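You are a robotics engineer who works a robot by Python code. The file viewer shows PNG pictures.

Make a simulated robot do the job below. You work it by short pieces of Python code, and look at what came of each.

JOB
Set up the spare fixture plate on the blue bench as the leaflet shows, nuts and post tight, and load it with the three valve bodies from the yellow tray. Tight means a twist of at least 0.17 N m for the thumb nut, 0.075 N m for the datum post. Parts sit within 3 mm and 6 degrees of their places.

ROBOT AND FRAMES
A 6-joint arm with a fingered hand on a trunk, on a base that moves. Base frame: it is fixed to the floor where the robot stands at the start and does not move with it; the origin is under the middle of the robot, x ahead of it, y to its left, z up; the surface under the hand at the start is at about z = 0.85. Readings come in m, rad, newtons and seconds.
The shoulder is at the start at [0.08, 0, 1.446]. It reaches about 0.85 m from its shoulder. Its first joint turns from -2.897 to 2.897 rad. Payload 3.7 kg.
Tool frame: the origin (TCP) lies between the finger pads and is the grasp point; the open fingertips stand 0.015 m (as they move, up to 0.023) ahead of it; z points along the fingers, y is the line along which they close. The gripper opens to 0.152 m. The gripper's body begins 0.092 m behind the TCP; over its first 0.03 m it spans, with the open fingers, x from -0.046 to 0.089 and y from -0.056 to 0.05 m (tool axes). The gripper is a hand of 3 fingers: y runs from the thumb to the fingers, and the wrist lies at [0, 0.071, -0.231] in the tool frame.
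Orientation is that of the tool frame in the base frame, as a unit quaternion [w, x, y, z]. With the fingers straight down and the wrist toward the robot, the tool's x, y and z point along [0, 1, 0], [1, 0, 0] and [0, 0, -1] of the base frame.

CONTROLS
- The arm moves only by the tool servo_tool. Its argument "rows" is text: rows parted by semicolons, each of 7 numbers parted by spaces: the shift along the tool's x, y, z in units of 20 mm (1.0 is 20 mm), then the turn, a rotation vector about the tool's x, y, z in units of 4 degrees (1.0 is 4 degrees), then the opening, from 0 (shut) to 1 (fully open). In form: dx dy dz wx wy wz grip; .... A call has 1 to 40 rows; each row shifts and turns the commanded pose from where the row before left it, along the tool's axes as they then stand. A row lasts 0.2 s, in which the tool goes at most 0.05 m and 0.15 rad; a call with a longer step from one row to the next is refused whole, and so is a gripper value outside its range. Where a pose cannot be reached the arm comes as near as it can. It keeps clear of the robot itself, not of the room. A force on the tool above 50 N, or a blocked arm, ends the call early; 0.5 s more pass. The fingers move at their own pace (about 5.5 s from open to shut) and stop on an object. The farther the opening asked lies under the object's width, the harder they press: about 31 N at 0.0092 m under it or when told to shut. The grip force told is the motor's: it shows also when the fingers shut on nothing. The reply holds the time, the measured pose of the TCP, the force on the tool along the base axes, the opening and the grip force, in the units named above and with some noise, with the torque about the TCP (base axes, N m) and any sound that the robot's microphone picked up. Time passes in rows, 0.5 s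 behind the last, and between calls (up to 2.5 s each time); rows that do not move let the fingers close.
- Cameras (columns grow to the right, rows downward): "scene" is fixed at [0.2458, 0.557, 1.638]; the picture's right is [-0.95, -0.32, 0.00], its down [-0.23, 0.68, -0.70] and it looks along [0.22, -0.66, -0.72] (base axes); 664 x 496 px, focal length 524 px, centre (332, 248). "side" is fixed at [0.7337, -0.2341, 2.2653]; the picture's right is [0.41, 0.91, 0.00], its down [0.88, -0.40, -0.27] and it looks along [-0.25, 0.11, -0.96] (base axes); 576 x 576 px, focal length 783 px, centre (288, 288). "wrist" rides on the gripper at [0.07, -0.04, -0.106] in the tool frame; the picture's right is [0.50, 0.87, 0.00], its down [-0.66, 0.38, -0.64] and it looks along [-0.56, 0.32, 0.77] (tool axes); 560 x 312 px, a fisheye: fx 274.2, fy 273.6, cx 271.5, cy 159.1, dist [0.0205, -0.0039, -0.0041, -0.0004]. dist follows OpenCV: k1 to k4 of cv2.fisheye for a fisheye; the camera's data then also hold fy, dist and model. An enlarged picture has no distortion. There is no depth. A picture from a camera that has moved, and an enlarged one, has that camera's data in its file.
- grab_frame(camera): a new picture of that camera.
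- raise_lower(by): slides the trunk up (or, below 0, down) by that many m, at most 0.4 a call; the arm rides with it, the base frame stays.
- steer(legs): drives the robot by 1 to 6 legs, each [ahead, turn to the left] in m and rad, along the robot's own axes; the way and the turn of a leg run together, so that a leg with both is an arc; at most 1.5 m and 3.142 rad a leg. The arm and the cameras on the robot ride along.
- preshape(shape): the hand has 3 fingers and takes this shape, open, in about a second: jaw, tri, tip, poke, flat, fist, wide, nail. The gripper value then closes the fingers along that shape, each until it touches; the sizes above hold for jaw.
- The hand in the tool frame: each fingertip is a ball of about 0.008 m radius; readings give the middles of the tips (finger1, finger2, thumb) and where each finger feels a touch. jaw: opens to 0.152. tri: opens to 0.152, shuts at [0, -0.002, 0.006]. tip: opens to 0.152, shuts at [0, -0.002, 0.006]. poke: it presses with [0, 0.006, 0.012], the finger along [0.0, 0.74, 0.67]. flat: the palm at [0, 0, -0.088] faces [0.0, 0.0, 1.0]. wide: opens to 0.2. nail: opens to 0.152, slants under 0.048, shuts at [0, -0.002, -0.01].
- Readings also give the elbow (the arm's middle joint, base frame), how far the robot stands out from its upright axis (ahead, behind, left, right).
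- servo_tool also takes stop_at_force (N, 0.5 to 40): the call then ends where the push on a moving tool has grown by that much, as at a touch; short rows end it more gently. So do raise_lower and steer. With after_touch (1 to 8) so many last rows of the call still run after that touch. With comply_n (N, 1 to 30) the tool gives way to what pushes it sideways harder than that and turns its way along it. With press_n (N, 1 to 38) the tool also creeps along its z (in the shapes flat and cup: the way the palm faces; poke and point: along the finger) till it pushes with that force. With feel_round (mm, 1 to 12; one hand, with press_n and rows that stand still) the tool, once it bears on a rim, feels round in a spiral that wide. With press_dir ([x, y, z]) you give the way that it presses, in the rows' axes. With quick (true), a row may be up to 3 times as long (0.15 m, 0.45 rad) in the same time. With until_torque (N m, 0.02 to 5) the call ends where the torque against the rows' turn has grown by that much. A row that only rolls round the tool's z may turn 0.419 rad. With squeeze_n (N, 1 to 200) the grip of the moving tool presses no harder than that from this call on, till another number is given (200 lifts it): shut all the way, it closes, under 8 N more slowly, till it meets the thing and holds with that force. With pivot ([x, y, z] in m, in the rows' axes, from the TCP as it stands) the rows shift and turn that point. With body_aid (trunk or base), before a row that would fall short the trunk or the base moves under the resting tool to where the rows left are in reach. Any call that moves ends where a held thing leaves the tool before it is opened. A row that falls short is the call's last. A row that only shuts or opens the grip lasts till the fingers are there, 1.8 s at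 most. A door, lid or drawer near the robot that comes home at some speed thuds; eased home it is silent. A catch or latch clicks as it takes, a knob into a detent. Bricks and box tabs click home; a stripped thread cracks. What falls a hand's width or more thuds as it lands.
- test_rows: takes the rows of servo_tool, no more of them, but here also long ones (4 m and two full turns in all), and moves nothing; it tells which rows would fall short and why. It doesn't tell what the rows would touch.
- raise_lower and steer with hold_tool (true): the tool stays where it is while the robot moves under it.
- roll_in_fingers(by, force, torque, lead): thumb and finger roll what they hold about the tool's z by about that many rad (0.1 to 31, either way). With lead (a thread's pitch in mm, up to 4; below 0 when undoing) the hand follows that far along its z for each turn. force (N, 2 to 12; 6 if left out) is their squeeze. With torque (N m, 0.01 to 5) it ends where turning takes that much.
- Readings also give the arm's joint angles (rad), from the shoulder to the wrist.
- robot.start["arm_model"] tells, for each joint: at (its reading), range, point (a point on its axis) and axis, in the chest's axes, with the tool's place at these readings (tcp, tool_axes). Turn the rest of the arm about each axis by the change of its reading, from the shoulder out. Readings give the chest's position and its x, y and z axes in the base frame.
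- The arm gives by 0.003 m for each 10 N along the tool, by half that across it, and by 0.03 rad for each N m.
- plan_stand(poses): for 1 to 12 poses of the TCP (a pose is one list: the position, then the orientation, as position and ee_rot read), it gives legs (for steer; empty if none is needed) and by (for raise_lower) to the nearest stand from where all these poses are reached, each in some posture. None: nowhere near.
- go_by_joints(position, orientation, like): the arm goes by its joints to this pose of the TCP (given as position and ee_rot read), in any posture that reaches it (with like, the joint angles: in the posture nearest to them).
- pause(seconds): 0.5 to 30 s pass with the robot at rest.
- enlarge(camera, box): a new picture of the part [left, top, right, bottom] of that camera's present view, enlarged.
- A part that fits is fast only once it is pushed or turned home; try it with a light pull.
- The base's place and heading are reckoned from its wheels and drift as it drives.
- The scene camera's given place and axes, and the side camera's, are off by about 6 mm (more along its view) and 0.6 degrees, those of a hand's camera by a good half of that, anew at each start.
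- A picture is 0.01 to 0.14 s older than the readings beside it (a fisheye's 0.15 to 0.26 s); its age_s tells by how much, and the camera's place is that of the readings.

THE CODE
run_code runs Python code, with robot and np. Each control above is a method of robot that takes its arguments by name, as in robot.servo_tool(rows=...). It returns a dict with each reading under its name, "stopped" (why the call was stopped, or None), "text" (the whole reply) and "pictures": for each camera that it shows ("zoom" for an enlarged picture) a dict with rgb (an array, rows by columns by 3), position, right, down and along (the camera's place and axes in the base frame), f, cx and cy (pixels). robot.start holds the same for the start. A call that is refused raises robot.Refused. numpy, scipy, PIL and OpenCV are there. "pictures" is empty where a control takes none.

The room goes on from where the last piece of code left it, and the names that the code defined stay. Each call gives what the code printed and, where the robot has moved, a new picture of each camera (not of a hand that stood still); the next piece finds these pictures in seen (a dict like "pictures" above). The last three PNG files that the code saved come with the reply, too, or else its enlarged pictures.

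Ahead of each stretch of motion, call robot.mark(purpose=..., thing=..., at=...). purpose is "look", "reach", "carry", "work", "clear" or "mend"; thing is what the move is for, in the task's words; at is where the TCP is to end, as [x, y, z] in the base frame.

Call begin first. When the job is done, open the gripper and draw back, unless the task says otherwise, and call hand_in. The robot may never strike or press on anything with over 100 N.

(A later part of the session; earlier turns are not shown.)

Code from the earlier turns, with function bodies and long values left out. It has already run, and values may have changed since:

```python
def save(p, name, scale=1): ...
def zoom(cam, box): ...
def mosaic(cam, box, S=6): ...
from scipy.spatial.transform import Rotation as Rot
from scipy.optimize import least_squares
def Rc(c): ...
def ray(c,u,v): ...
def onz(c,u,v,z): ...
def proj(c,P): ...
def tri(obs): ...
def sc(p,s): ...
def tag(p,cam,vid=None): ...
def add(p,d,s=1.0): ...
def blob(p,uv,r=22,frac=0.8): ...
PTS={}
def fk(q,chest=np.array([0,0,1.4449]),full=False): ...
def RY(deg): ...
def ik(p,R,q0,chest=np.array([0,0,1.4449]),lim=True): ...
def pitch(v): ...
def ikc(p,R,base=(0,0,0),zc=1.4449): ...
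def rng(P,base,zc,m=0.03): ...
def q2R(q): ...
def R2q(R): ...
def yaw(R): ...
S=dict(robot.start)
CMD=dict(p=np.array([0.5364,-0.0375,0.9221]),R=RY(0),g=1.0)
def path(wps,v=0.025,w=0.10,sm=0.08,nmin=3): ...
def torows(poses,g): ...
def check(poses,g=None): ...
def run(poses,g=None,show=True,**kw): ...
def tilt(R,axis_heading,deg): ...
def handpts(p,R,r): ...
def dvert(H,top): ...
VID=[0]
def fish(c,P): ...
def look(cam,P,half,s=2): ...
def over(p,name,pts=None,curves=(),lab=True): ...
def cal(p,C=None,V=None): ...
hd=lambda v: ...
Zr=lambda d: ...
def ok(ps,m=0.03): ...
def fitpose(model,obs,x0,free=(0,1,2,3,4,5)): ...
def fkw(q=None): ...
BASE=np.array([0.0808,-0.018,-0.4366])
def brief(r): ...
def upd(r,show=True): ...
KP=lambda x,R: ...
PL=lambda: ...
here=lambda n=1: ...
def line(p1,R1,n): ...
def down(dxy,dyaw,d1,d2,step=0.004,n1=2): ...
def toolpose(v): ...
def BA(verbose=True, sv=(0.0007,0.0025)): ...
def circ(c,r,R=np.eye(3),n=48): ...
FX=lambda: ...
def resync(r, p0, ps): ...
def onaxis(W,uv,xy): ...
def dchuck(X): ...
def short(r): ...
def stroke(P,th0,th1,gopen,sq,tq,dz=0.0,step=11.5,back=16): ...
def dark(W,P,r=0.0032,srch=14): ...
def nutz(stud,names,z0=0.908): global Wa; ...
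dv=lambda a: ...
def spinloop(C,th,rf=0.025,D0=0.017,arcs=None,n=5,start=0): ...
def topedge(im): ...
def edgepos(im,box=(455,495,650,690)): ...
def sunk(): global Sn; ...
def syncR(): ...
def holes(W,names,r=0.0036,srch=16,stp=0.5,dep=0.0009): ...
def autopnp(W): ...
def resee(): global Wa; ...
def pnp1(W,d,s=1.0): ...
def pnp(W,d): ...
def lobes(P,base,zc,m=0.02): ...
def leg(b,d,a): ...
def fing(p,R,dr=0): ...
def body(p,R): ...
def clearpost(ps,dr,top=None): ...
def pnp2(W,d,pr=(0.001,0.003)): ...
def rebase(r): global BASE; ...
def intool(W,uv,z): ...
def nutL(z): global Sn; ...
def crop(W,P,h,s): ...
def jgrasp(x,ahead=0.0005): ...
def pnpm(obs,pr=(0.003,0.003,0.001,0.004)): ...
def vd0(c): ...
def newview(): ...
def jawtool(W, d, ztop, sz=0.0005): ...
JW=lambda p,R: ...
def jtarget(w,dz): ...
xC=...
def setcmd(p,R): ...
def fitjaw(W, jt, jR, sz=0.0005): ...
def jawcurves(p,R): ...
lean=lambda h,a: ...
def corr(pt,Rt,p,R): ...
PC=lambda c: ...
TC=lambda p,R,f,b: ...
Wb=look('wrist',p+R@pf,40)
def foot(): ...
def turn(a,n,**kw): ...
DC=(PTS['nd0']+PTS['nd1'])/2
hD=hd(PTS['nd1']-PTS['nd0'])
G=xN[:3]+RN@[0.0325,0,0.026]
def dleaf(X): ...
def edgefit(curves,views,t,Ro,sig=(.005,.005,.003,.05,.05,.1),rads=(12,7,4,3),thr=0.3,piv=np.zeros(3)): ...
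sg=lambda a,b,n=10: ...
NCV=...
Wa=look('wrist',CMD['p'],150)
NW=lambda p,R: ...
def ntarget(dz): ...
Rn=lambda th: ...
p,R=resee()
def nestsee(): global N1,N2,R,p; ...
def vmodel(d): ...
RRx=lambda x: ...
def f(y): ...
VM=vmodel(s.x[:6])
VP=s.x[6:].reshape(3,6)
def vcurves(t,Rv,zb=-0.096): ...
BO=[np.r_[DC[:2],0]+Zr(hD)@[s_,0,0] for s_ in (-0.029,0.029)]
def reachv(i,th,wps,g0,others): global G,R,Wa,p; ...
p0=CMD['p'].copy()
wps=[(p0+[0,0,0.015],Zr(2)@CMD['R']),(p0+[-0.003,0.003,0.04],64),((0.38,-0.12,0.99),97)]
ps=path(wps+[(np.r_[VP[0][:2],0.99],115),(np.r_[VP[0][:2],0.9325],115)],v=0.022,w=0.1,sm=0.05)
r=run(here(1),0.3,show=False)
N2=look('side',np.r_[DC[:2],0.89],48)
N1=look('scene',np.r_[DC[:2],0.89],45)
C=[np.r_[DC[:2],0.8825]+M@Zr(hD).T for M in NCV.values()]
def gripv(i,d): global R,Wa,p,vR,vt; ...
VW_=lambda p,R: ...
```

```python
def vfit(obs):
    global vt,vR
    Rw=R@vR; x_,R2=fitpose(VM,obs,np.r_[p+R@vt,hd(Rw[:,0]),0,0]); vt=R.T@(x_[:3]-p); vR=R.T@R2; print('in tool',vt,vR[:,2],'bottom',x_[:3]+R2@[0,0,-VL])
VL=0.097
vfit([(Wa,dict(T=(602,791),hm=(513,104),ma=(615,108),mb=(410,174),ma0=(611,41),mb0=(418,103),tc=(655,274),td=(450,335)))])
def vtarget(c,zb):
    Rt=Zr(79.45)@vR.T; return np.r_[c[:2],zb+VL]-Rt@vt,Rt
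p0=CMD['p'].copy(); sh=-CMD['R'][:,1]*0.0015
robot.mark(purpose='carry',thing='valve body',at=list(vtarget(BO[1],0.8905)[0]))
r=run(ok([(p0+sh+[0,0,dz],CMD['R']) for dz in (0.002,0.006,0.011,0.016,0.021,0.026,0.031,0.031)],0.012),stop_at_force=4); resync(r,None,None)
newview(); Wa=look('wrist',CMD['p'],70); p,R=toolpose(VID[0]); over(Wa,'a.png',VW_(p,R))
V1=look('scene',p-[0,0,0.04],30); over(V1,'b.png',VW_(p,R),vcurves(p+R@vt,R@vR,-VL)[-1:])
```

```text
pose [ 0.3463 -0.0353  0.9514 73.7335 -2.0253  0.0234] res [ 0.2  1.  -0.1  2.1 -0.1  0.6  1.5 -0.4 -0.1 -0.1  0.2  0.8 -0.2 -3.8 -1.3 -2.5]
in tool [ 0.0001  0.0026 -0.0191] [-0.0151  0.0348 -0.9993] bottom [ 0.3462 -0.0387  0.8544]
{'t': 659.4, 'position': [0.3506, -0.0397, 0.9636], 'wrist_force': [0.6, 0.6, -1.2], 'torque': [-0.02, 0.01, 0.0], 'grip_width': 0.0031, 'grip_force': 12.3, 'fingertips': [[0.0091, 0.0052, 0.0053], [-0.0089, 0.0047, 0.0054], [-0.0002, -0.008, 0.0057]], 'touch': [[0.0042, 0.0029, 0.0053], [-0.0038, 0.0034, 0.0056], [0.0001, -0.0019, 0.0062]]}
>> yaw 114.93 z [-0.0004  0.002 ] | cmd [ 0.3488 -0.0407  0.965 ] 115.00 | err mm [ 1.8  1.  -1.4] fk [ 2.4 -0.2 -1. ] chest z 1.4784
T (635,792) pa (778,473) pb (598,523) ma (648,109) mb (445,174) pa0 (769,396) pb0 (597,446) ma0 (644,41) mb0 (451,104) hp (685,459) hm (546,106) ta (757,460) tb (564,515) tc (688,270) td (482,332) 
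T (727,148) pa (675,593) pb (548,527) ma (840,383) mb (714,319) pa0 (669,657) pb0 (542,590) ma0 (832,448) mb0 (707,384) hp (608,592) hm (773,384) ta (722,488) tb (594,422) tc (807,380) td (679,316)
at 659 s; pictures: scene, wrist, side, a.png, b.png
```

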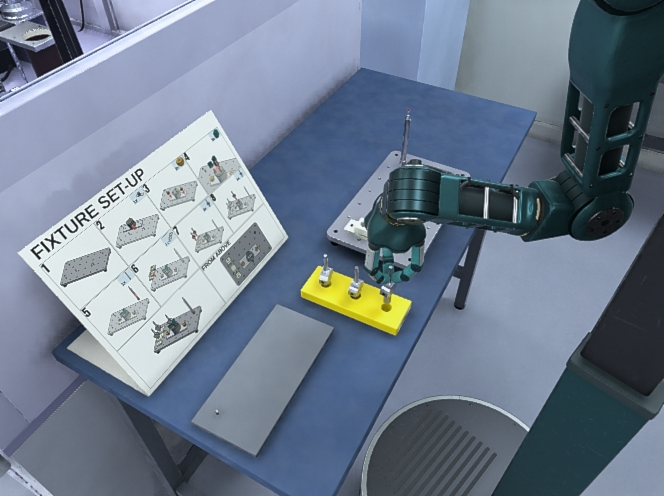

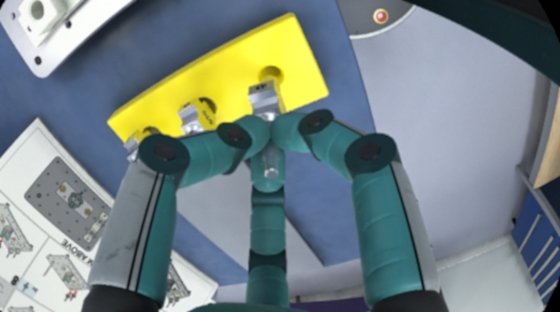

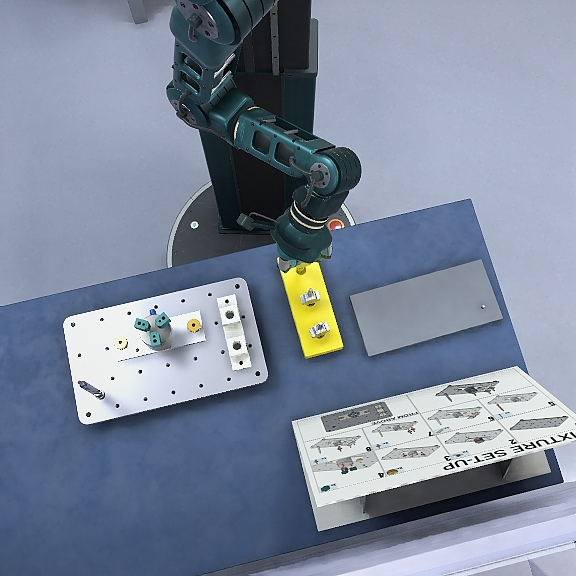

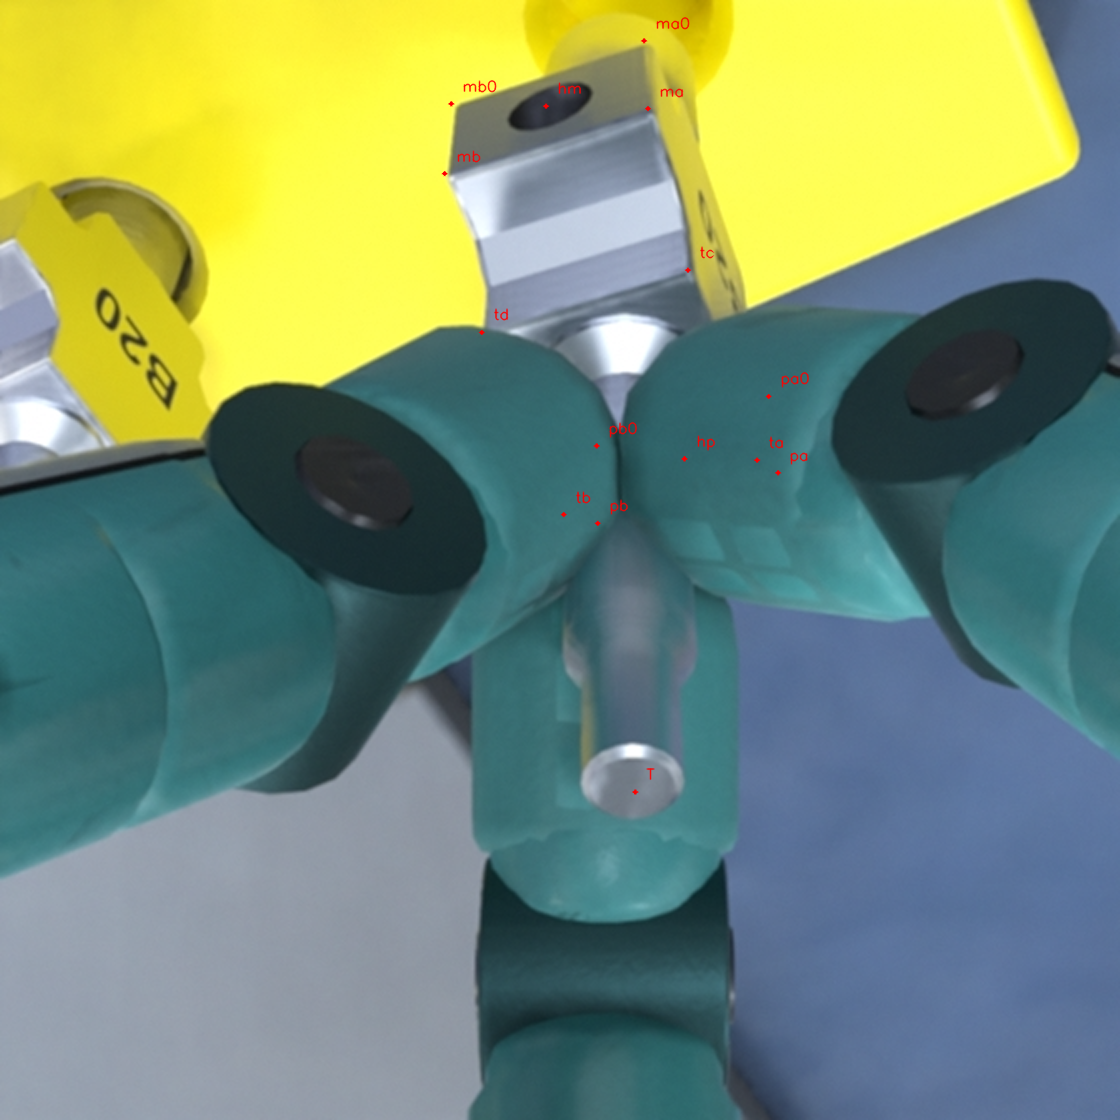

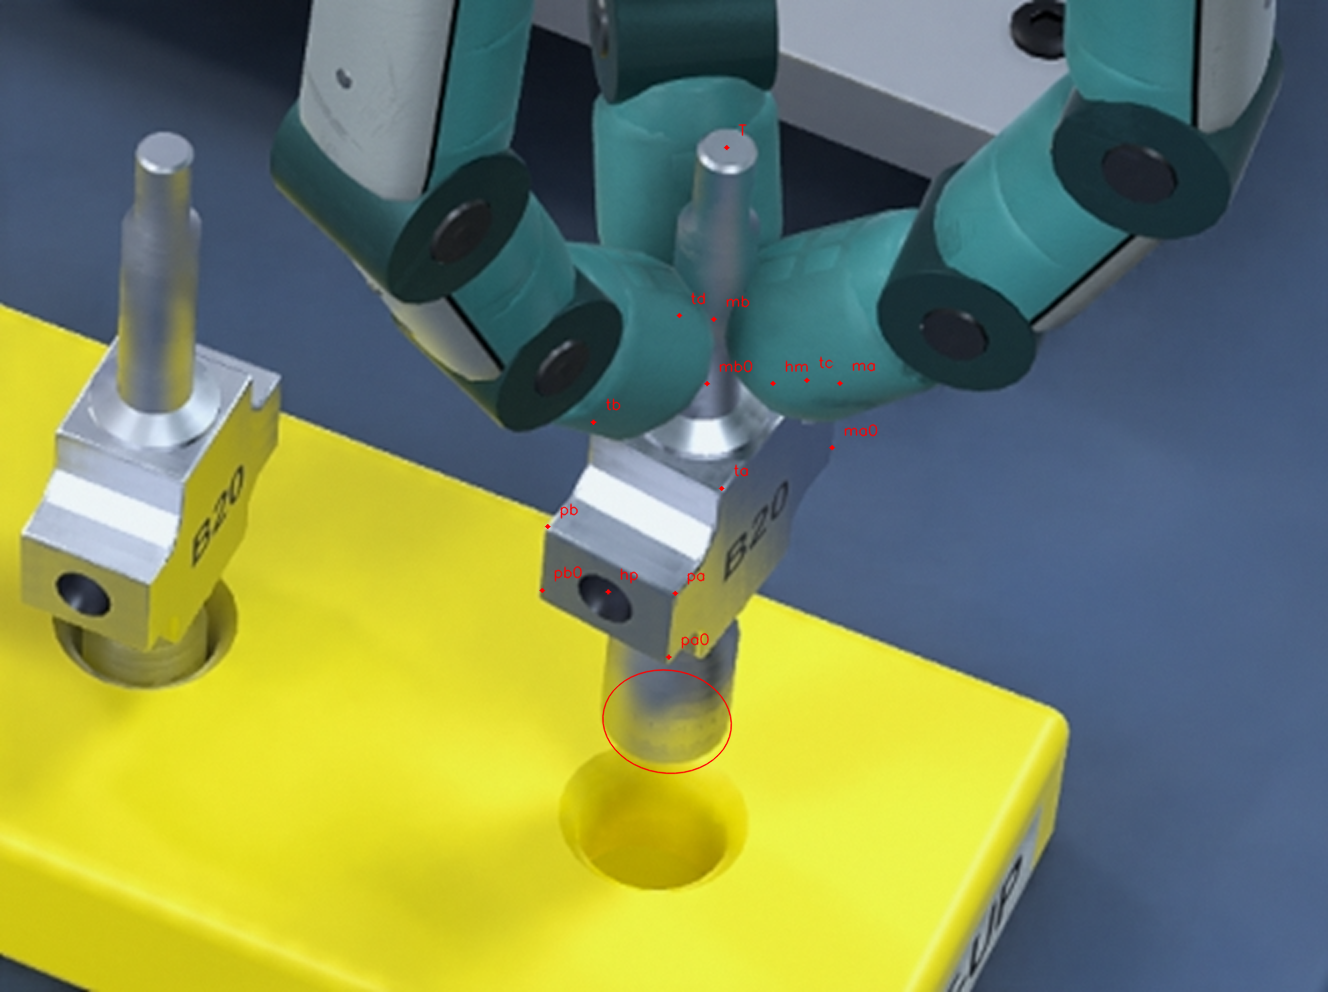

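```python
VL=0.096
vfit([(Wa,dict(T=(633,786),hm=(551,106),ma=(653,109),mb=(448,176),ma0=(650,43),mb0=(456,105))),(V1,dict(T=(727,149),hp=(605,596),pa=(672,595),pb=(545,530),pa0=(667,663),pb0=(540,596)))])
pt,Rt=vtarget(BO[1],0.9115); print(pt,yaw(Rt),Rt[:2,2]); p0=CMD['p'].copy(); pt=pt+[0,-0.0005,0]
ps=path([(p0+[0.002,-0.025,0.022],CMD['R']),((0.385,-0.125,1.003),Zr(-2)@Rt),(pt+[-0.004,0.006,0.014],Rt),(pt,Rt)],v=0.016,w=0.08,sm=0.12); ps+=ps[-1:]
r=run(ok(ps,0.012))
def vsee(c,z):
    global p,R,Wb,V1
    p,R=resee(); Wb=look('wrist',p-[0,0,0.02],70); over(Wb,'a.png',VW_(p,R),vcurves(p+R@vt,R@vR,-VL)[-1:]+[circ(np.r_[c[:2],z],0.00935)])
    V1=look('scene',p-[0,0,0.04],30); over(V1,'b.png',VW_(p,R),vcurves(p+R@vt,R@vR,-VL)[-1:]+[circ(np.r_[c[:2],z],0.00935)])
    e=p+R@(vt+vR@[0,0,-VL])-np.r_[c[:2],z]; print('bottom off',np.round(e*1000,1),'axis',(R@vR)[:2,2],'hd %.1f'%hd((R@vR)[:,0])); return e
e=vsee(BO[1],0.9065)
```

```text
pose [ 0.3466 -0.0369  0.9835 73.3039 -1.3995 -0.0397] res [ 0.  -0.2 -0.2  1.2 -0.9  0.8  1.2 -2.9 -1.   0.6  0.6 -0.2 -0.5 -0.   0.9  0.1  0.8  2.3  0.7  0.2 -1.  -1.1 -0.  -1.1]
in tool [ 0.0001  0.0024 -0.0187] [-0.0102  0.0243 -0.9997] bottom [ 0.3467 -0.0392  0.8875]
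[ 0.4382 -0.2042  0.9888] 121.20689316101718 [-0.0038  0.0261]
{'t': 663.0, 'position': [0.4394, -0.2041, 0.9888], 'wrist_force': [-0.2, 0.5, -0.3], 'torque': [0.02, 0.02, 0.0], 'grip_width': 0.0031, 'grip_force': 11.6, 'fingertips': [[0.0091, 0.0052, 0.0053], [-0.0089, 0.0047, 0.0054], [-0.0002, -0.008, 0.0057]], 'touch': [[0.004, 0.0028, 0.0056], [-0.0045, 0.0023, 0.006], [-0.0001, -0.0017, 0.0056]]}
>> yaw 121.22 z [0.0043 0.022 ] | cmd [ 0.4382 -0.2047  0.9888] 121.21 | err mm [1.2 0.6 0. ] fk [ 2.7 -0.2 -0. ] chest z 1.4784
  seen tool [ 0.4389 -0.2033  0.9886] [0.0003 0.0266] 121.3 vs cmd [ 0.7  1.4 -0.1] res 0.2 5
T (599,962) pa (743,658) pb (566,706) ma (618,299) mb (419,361) pa0 (734,584) pb0 (566,631) ma0 (615,234) mb0 (426,294) hp (651,644) hm (519,296) ta (722,644) tb (532,696) tc (656,456) td (454,516) 
T (705,129) pa (679,565) pb (561,522) ma (807,399) mb (690,358) pa0 (675,634) pb0 (558,591) ma0 (802,469) mb0 (686,427) hp (618,578) hm (746,413) ta (714,466) tb (596,424) tc (780,381) td (663,340) 
bottom off [1.  0.9 4.9] axis [-0.0042 -0.0005] hd 79.5
at 663 s; pictures: scene, wrist, side, a.png, b.png
```

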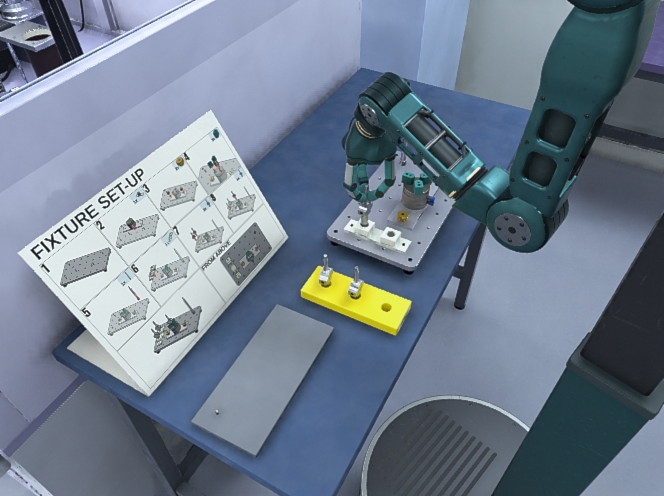

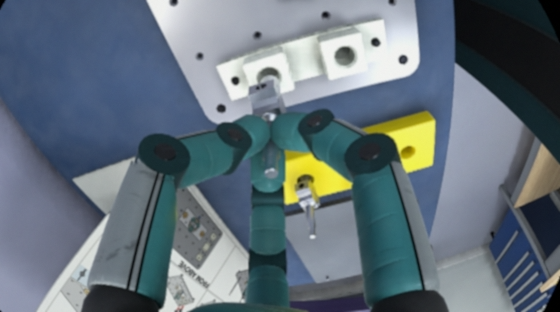

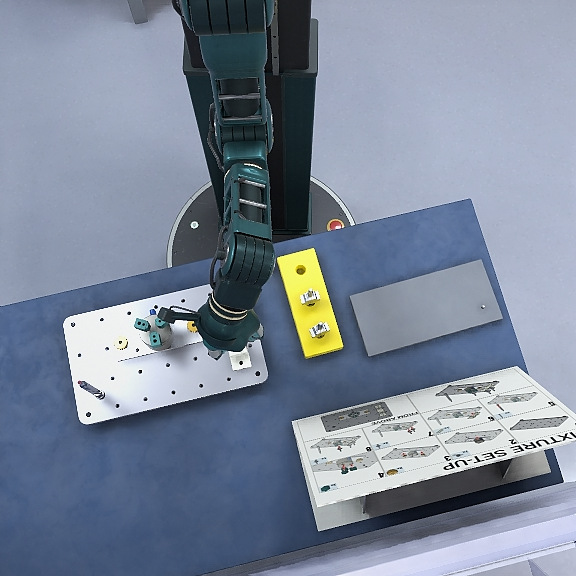

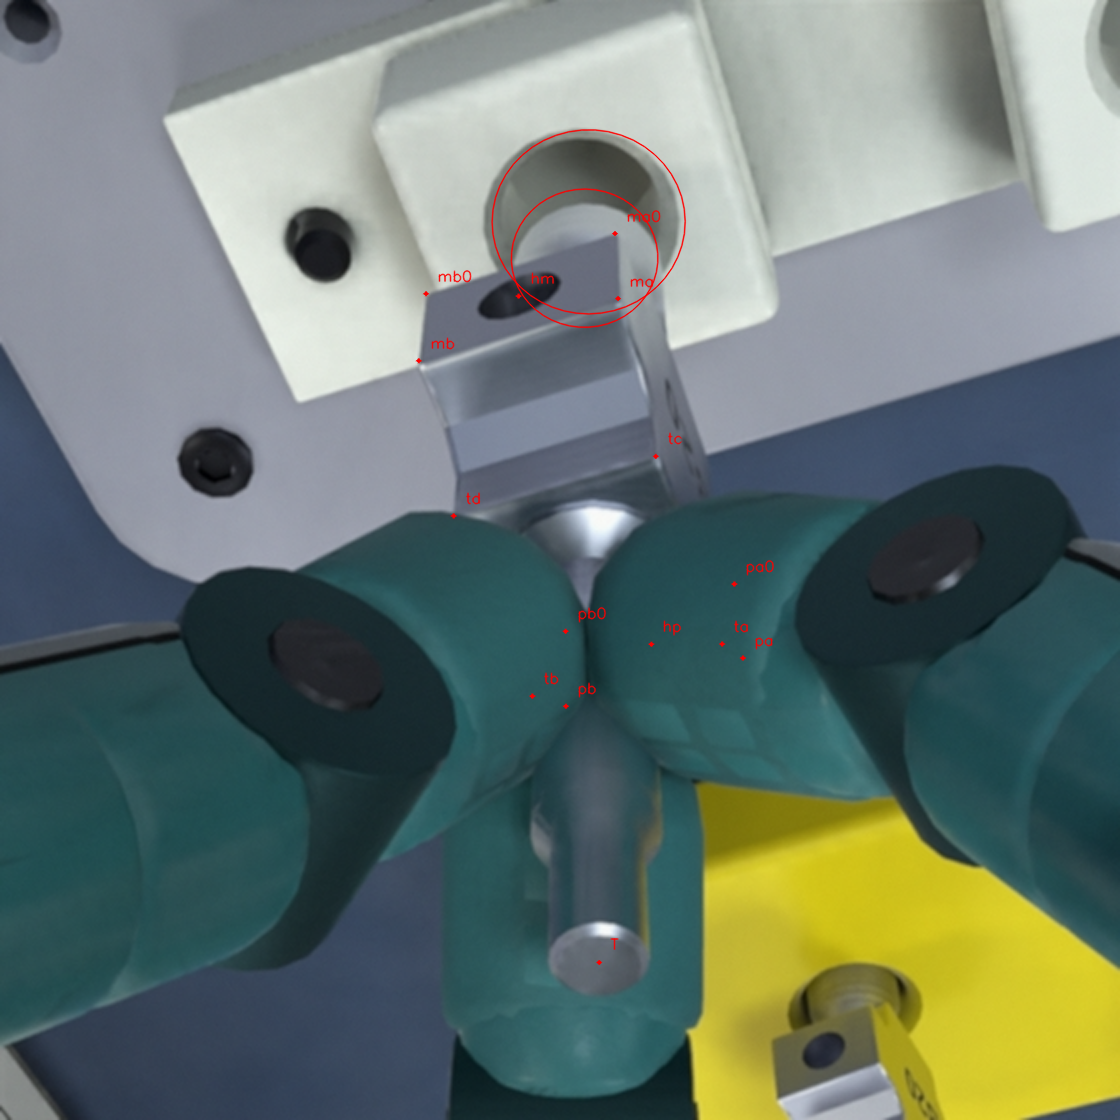

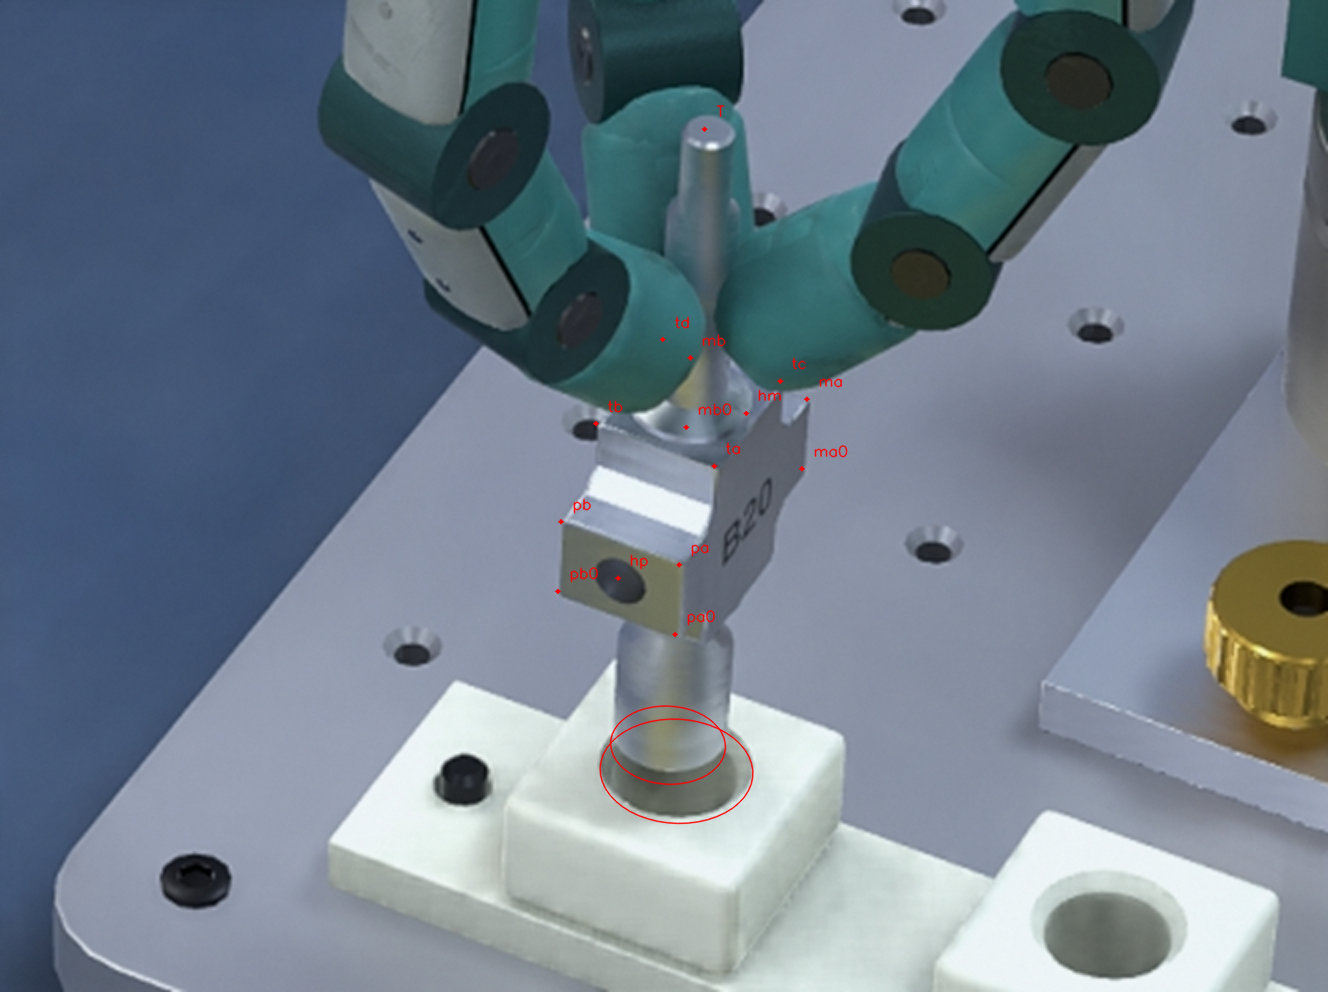

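```python
BO=[b+[0.0003,-0.0001,0] for b in BO]
r=run(ok(down((-0.0006,-0.0010),0,0.003,0.024,step=0.0025),0.012),stop_at_force=3); resync(r,None,None)
e=vsee(BO[1],0.9065)
```

```text
{'t': 664.7, 'position': [0.4381, -0.2052, 0.9816], 'wrist_force': [0.7, 0.1, 1.6], 'torque': [0.01, -0.02, -0.01], 'grip_width': 0.0032, 'grip_force': 11.9, 'fingertips': [[0.0091, 0.0052, 0.0053], [-0.0089, 0.0047, 0.0054], [-0.0002, -0.008, 0.0057]], 'touch': [[0.0044, 0.0038, 0.006], [-0.004, 0.0024, 0.0058], [-0.0004, -0.0023, 0.0056]]}
  !! stopped in row 6: the force on the tool changed by as much as was asked; the commanded pose now lies on the row's line, as far along as the tool got
>> yaw 121.11 z [-0.0001  0.0228] | cmd [ 0.4376 -0.2057  0.9618] 121.21 | err mm [ 0.5  0.5 19.8] fk [ 1.8 -0.3 20.5] chest z 1.4784
cmd z -> 0.9819514955927624
  seen tool [ 0.4382 -0.2045  0.982 ] [0.0014 0.02  ] 121.2 vs cmd [0.6 1.3 0. ] res 0.3 5
T (600,963) pa (743,658) pb (566,706) ma (618,299) mb (419,361) pa0 (735,584) pb0 (566,632) ma0 (615,234) mb0 (426,294) hp (652,644) hm (519,296) ta (722,644) tb (533,696) tc (656,457) td (454,516) 
T (694,138) pa (669,569) pb (552,526) ma (796,402) mb (680,361) pa0 (665,638) pb0 (548,594) ma0 (791,471) mb0 (676,429) hp (608,582) hm (736,416) ta (704,471) tb (586,428) tc (770,386) td (653,344) 
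bottom off [ 0.1 -0.6 -1.8] axis [-0.0052  0.0062] hd 79.4
at 665 s; pictures: scene, wrist, side, a.png, b.png
```

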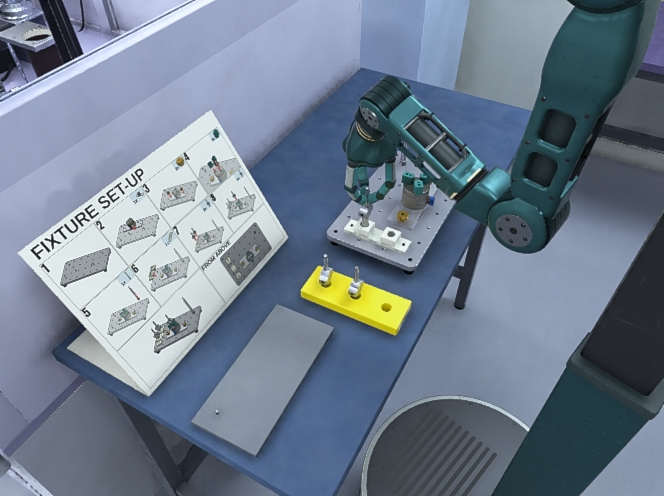

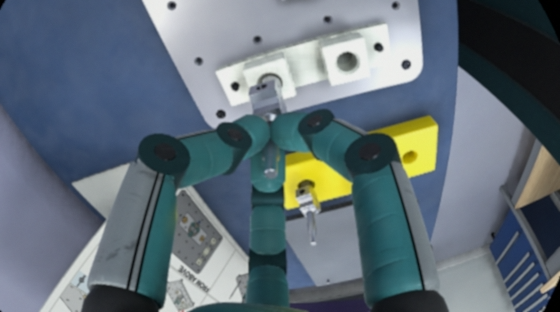

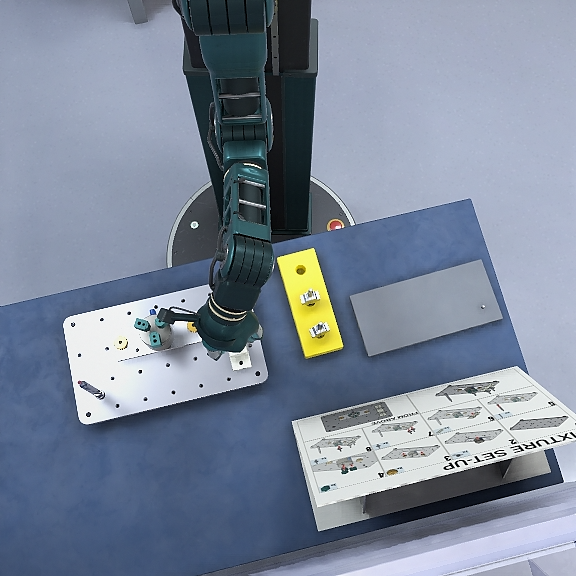

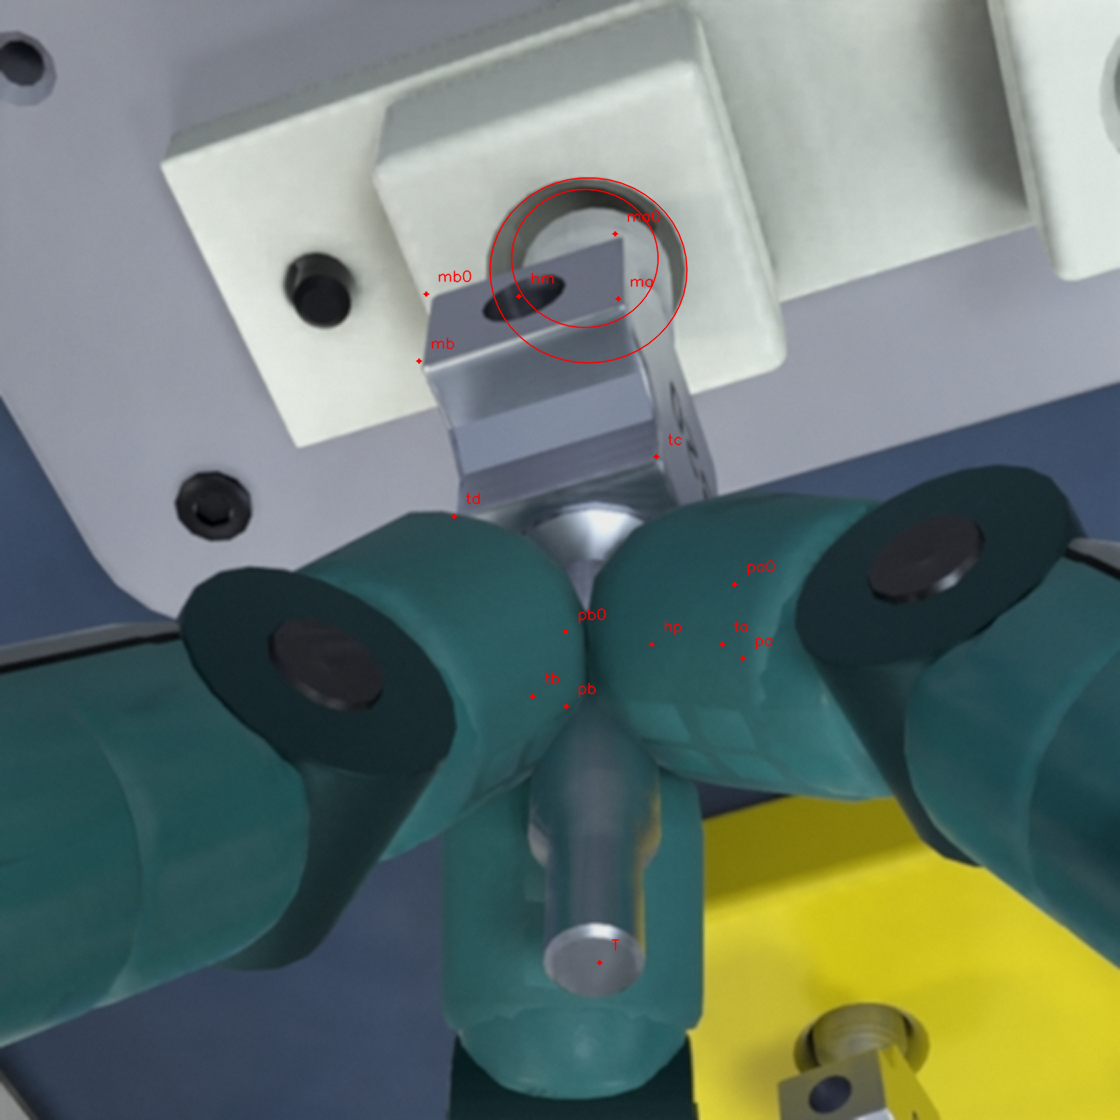

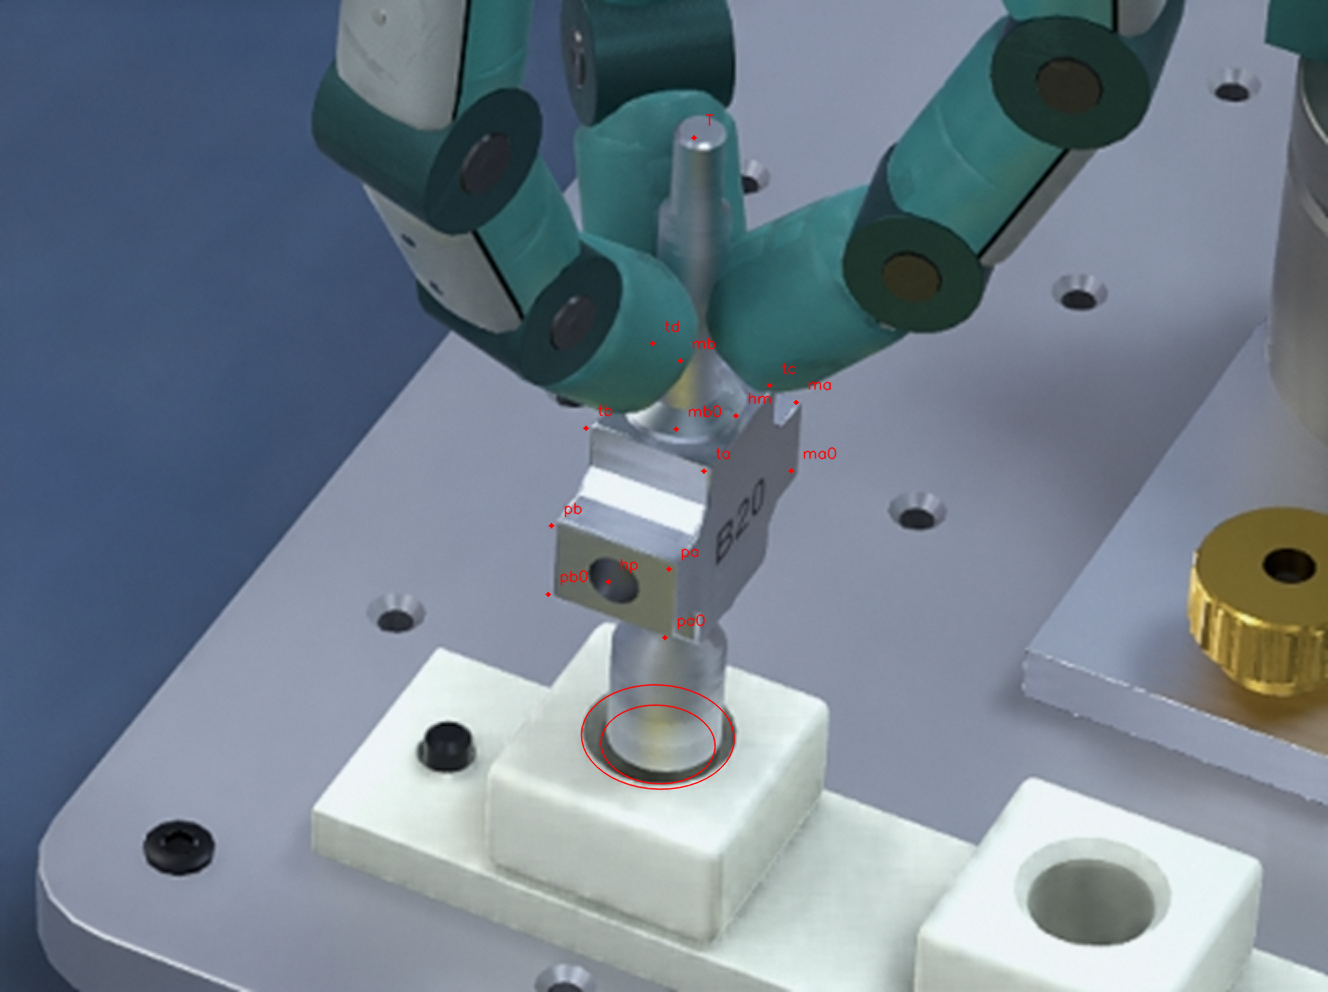

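```python
VL=0.0942
ps=line(CMD['p']+[0.0002,-0.0002,0.0016],CMD['R'],1); r=run(ok(ps+ps*2,0.012),show=False); print(short(r))
def vfoot(c,z,rr=0.00935):
    global p,R,Wb,V1
    p,R=resee(); b=p+R@(vt+vR@[0,0,-VL]); C=vcurves(p+R@vt,R@vR,-VL)[-1:]+[circ(np.r_[c[:2],z],rr)]
    Wb=look('wrist',b,26); over(Wb,'a.png',{'b':b,'c':np.r_[c[:2],z]},C)
    V1=look('scene',b,12); over(V1,'b.png',{'b':b,'c':np.r_[c[:2],z]},C)
    e=b-np.r_[c[:2],z]; print('bottom off',np.round(e*1000,1),'axis',(R@vR)[:2,2],'hd %.1f'%hd((R@vR)[:,0])); return e
e=vfoot(BO[1],0.9065)
```

```text
F[-0.2, 0.0, -1.1] Tz 0.01 w 0.0032 gf 12.5 yaw 121.1 z 0.9841 t 665.3 []
  seen tool [ 0.4376 -0.2043  0.9838] [-0.0007  0.0213] 121.2 vs cmd [-0.3  1.7  0.3] res 0.3 5
b (575,581) c (564,576) 
b (665,524) c (652,546) 
bottom off [-0.7 -0.3  1.9] axis [-0.0032  0.0048] hd 79.4
at 665 s; pictures: scene, wrist, side, a.png, b.png
```

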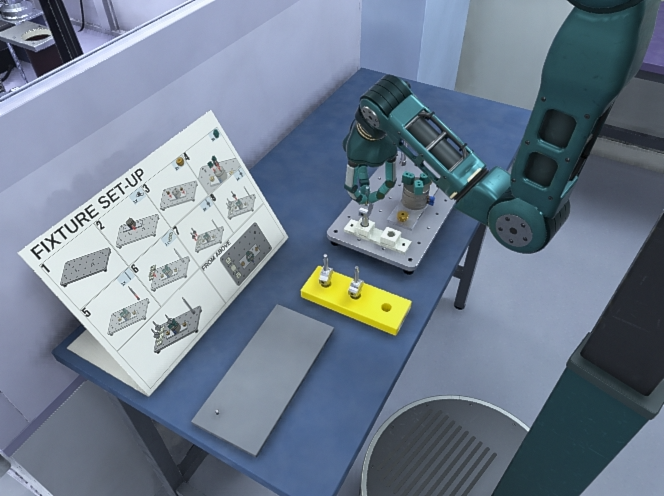

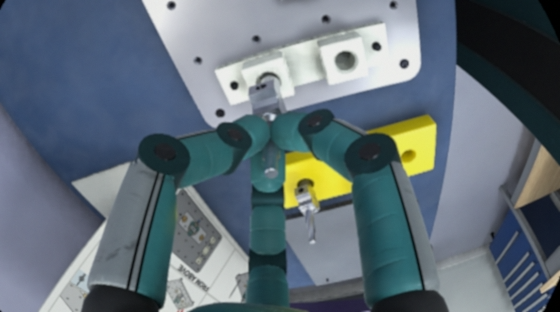

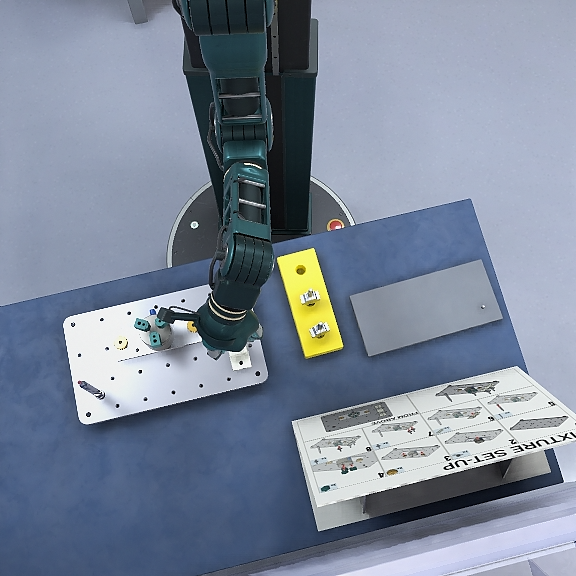

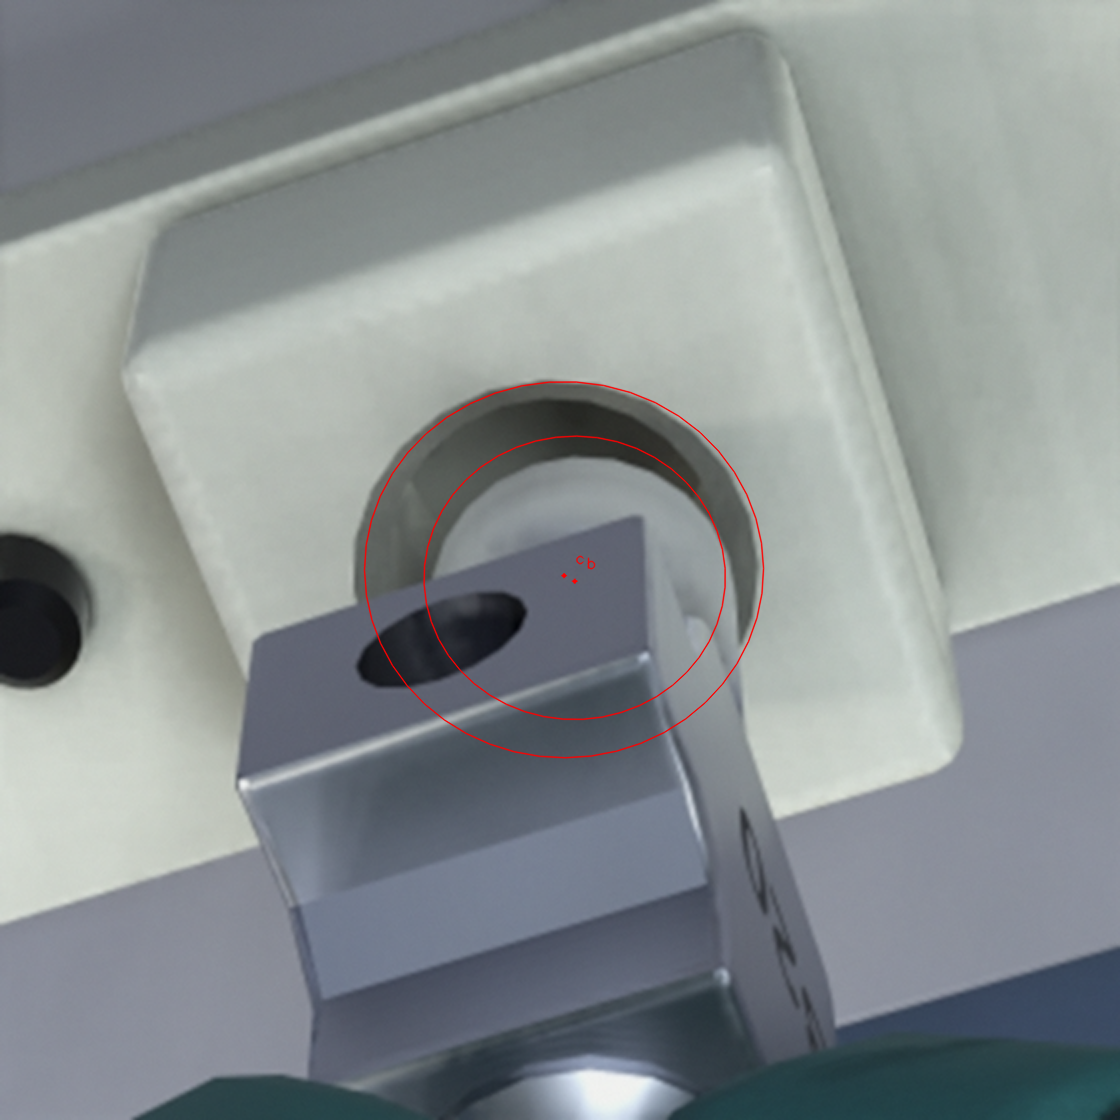

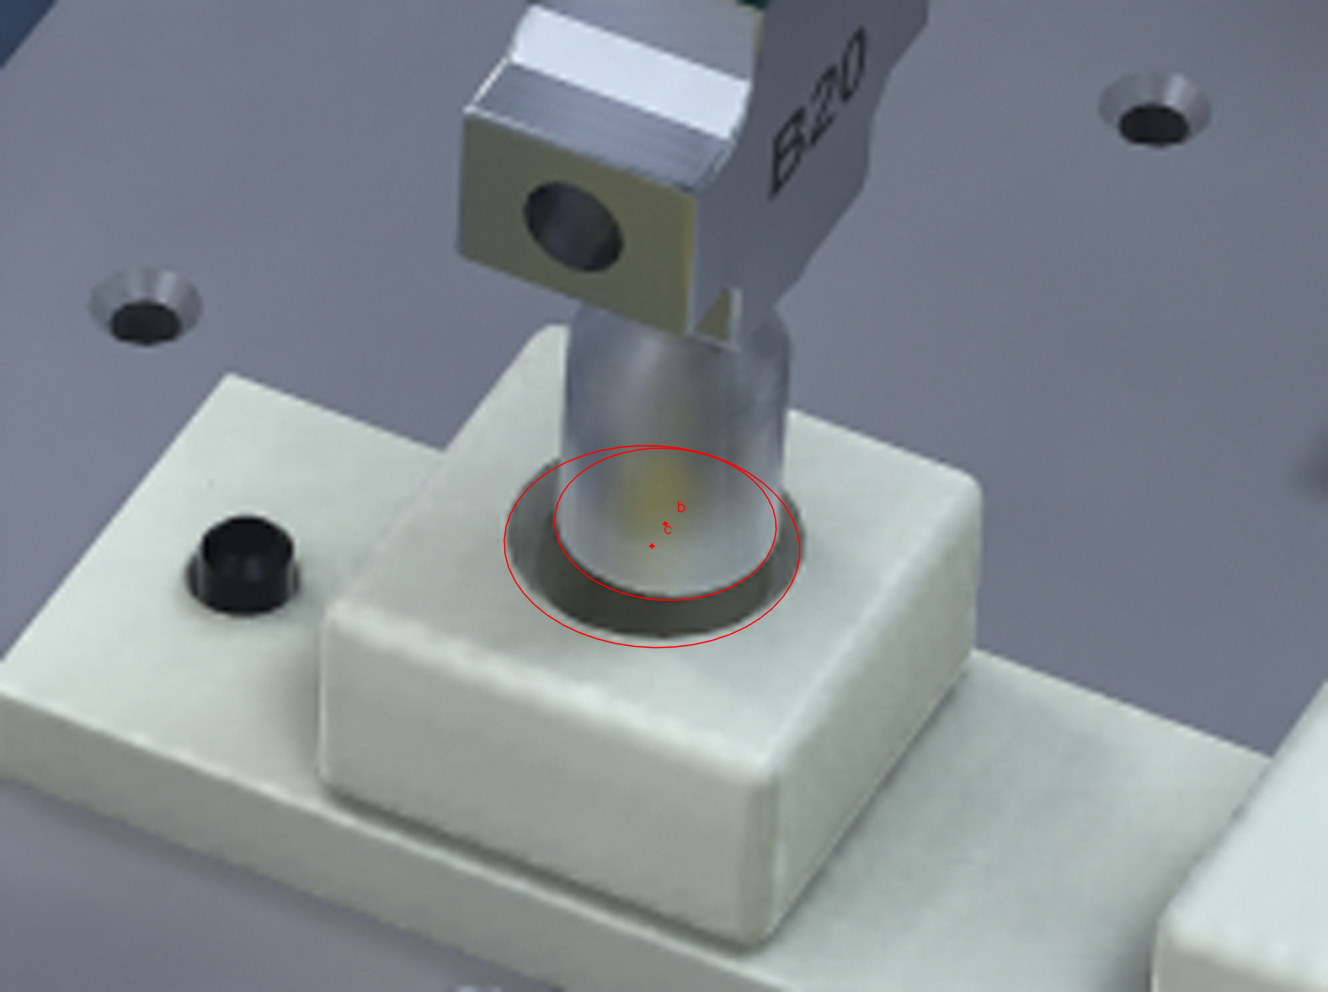

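```python
def tr2(obs):
    cs=[(cal(W),np.array(uv,float)) for W,uv in obs]; s=least_squares(lambda x:np.concatenate([proj(c,x)[0]-uv for c,uv in cs]),CMD['p']-[0,0,0.07],x_scale=0.001); return s.x,np.round(s.fun,1)
a=tr2([(Wb,(581,602)),(V1,(667,520))]); b=tr2([(Wb,(555,575)),(V1,(653,543))]); print(a,b,(a[0]-b[0])*1000)
```

```text
(array([ 0.4365, -0.2025,  0.9094]), array([ 1.7, -1.1, -2.6, -1. ])) (array([ 0.4375, -0.2031,  0.9066]), array([ 2.1, -1.3, -3.2, -1.2])) [-1.0188  0.6029  2.8036]
at 665 s; pictures: none, as the robot has not moved
```

```python
def setfoot(b,h=0.001):
    global vR
    ax=vt-R.T@(b-p); ax/=np.linalg.norm(ax); vR=Rot.from_rotvec(np.cross(vR[:,2],ax)).as_matrix()@vR
setfoot(a[0]); BO[1]=np.r_[b[0][:2],0]
ps=line(CMD['p']+[0.0009,-0.0005,-0.0005],CMD['R'],1); r=run(ok(ps+ps*2,0.012),show=False); print(short(r))
e=vfoot(BO[1],0.9065)
```

```text
F[-0.7, -0.2, -0.7] Tz 0.02 w 0.0032 gf 12.1 yaw 121.1 z 0.9833 t 666.0 []
  seen tool [ 0.4391 -0.2058  0.9837] [-0.002   0.0238] 121.2 vs cmd [0.4 0.6 0.6] res 0.6 5
b (567,575) c (582,568) 
b (680,513) c (682,543) 
bottom off [ 0.4 -0.8  1.7] axis [-0.0011 -0.0042] hd 79.5
at 666 s; pictures: scene, wrist, side, a.png, b.png
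```

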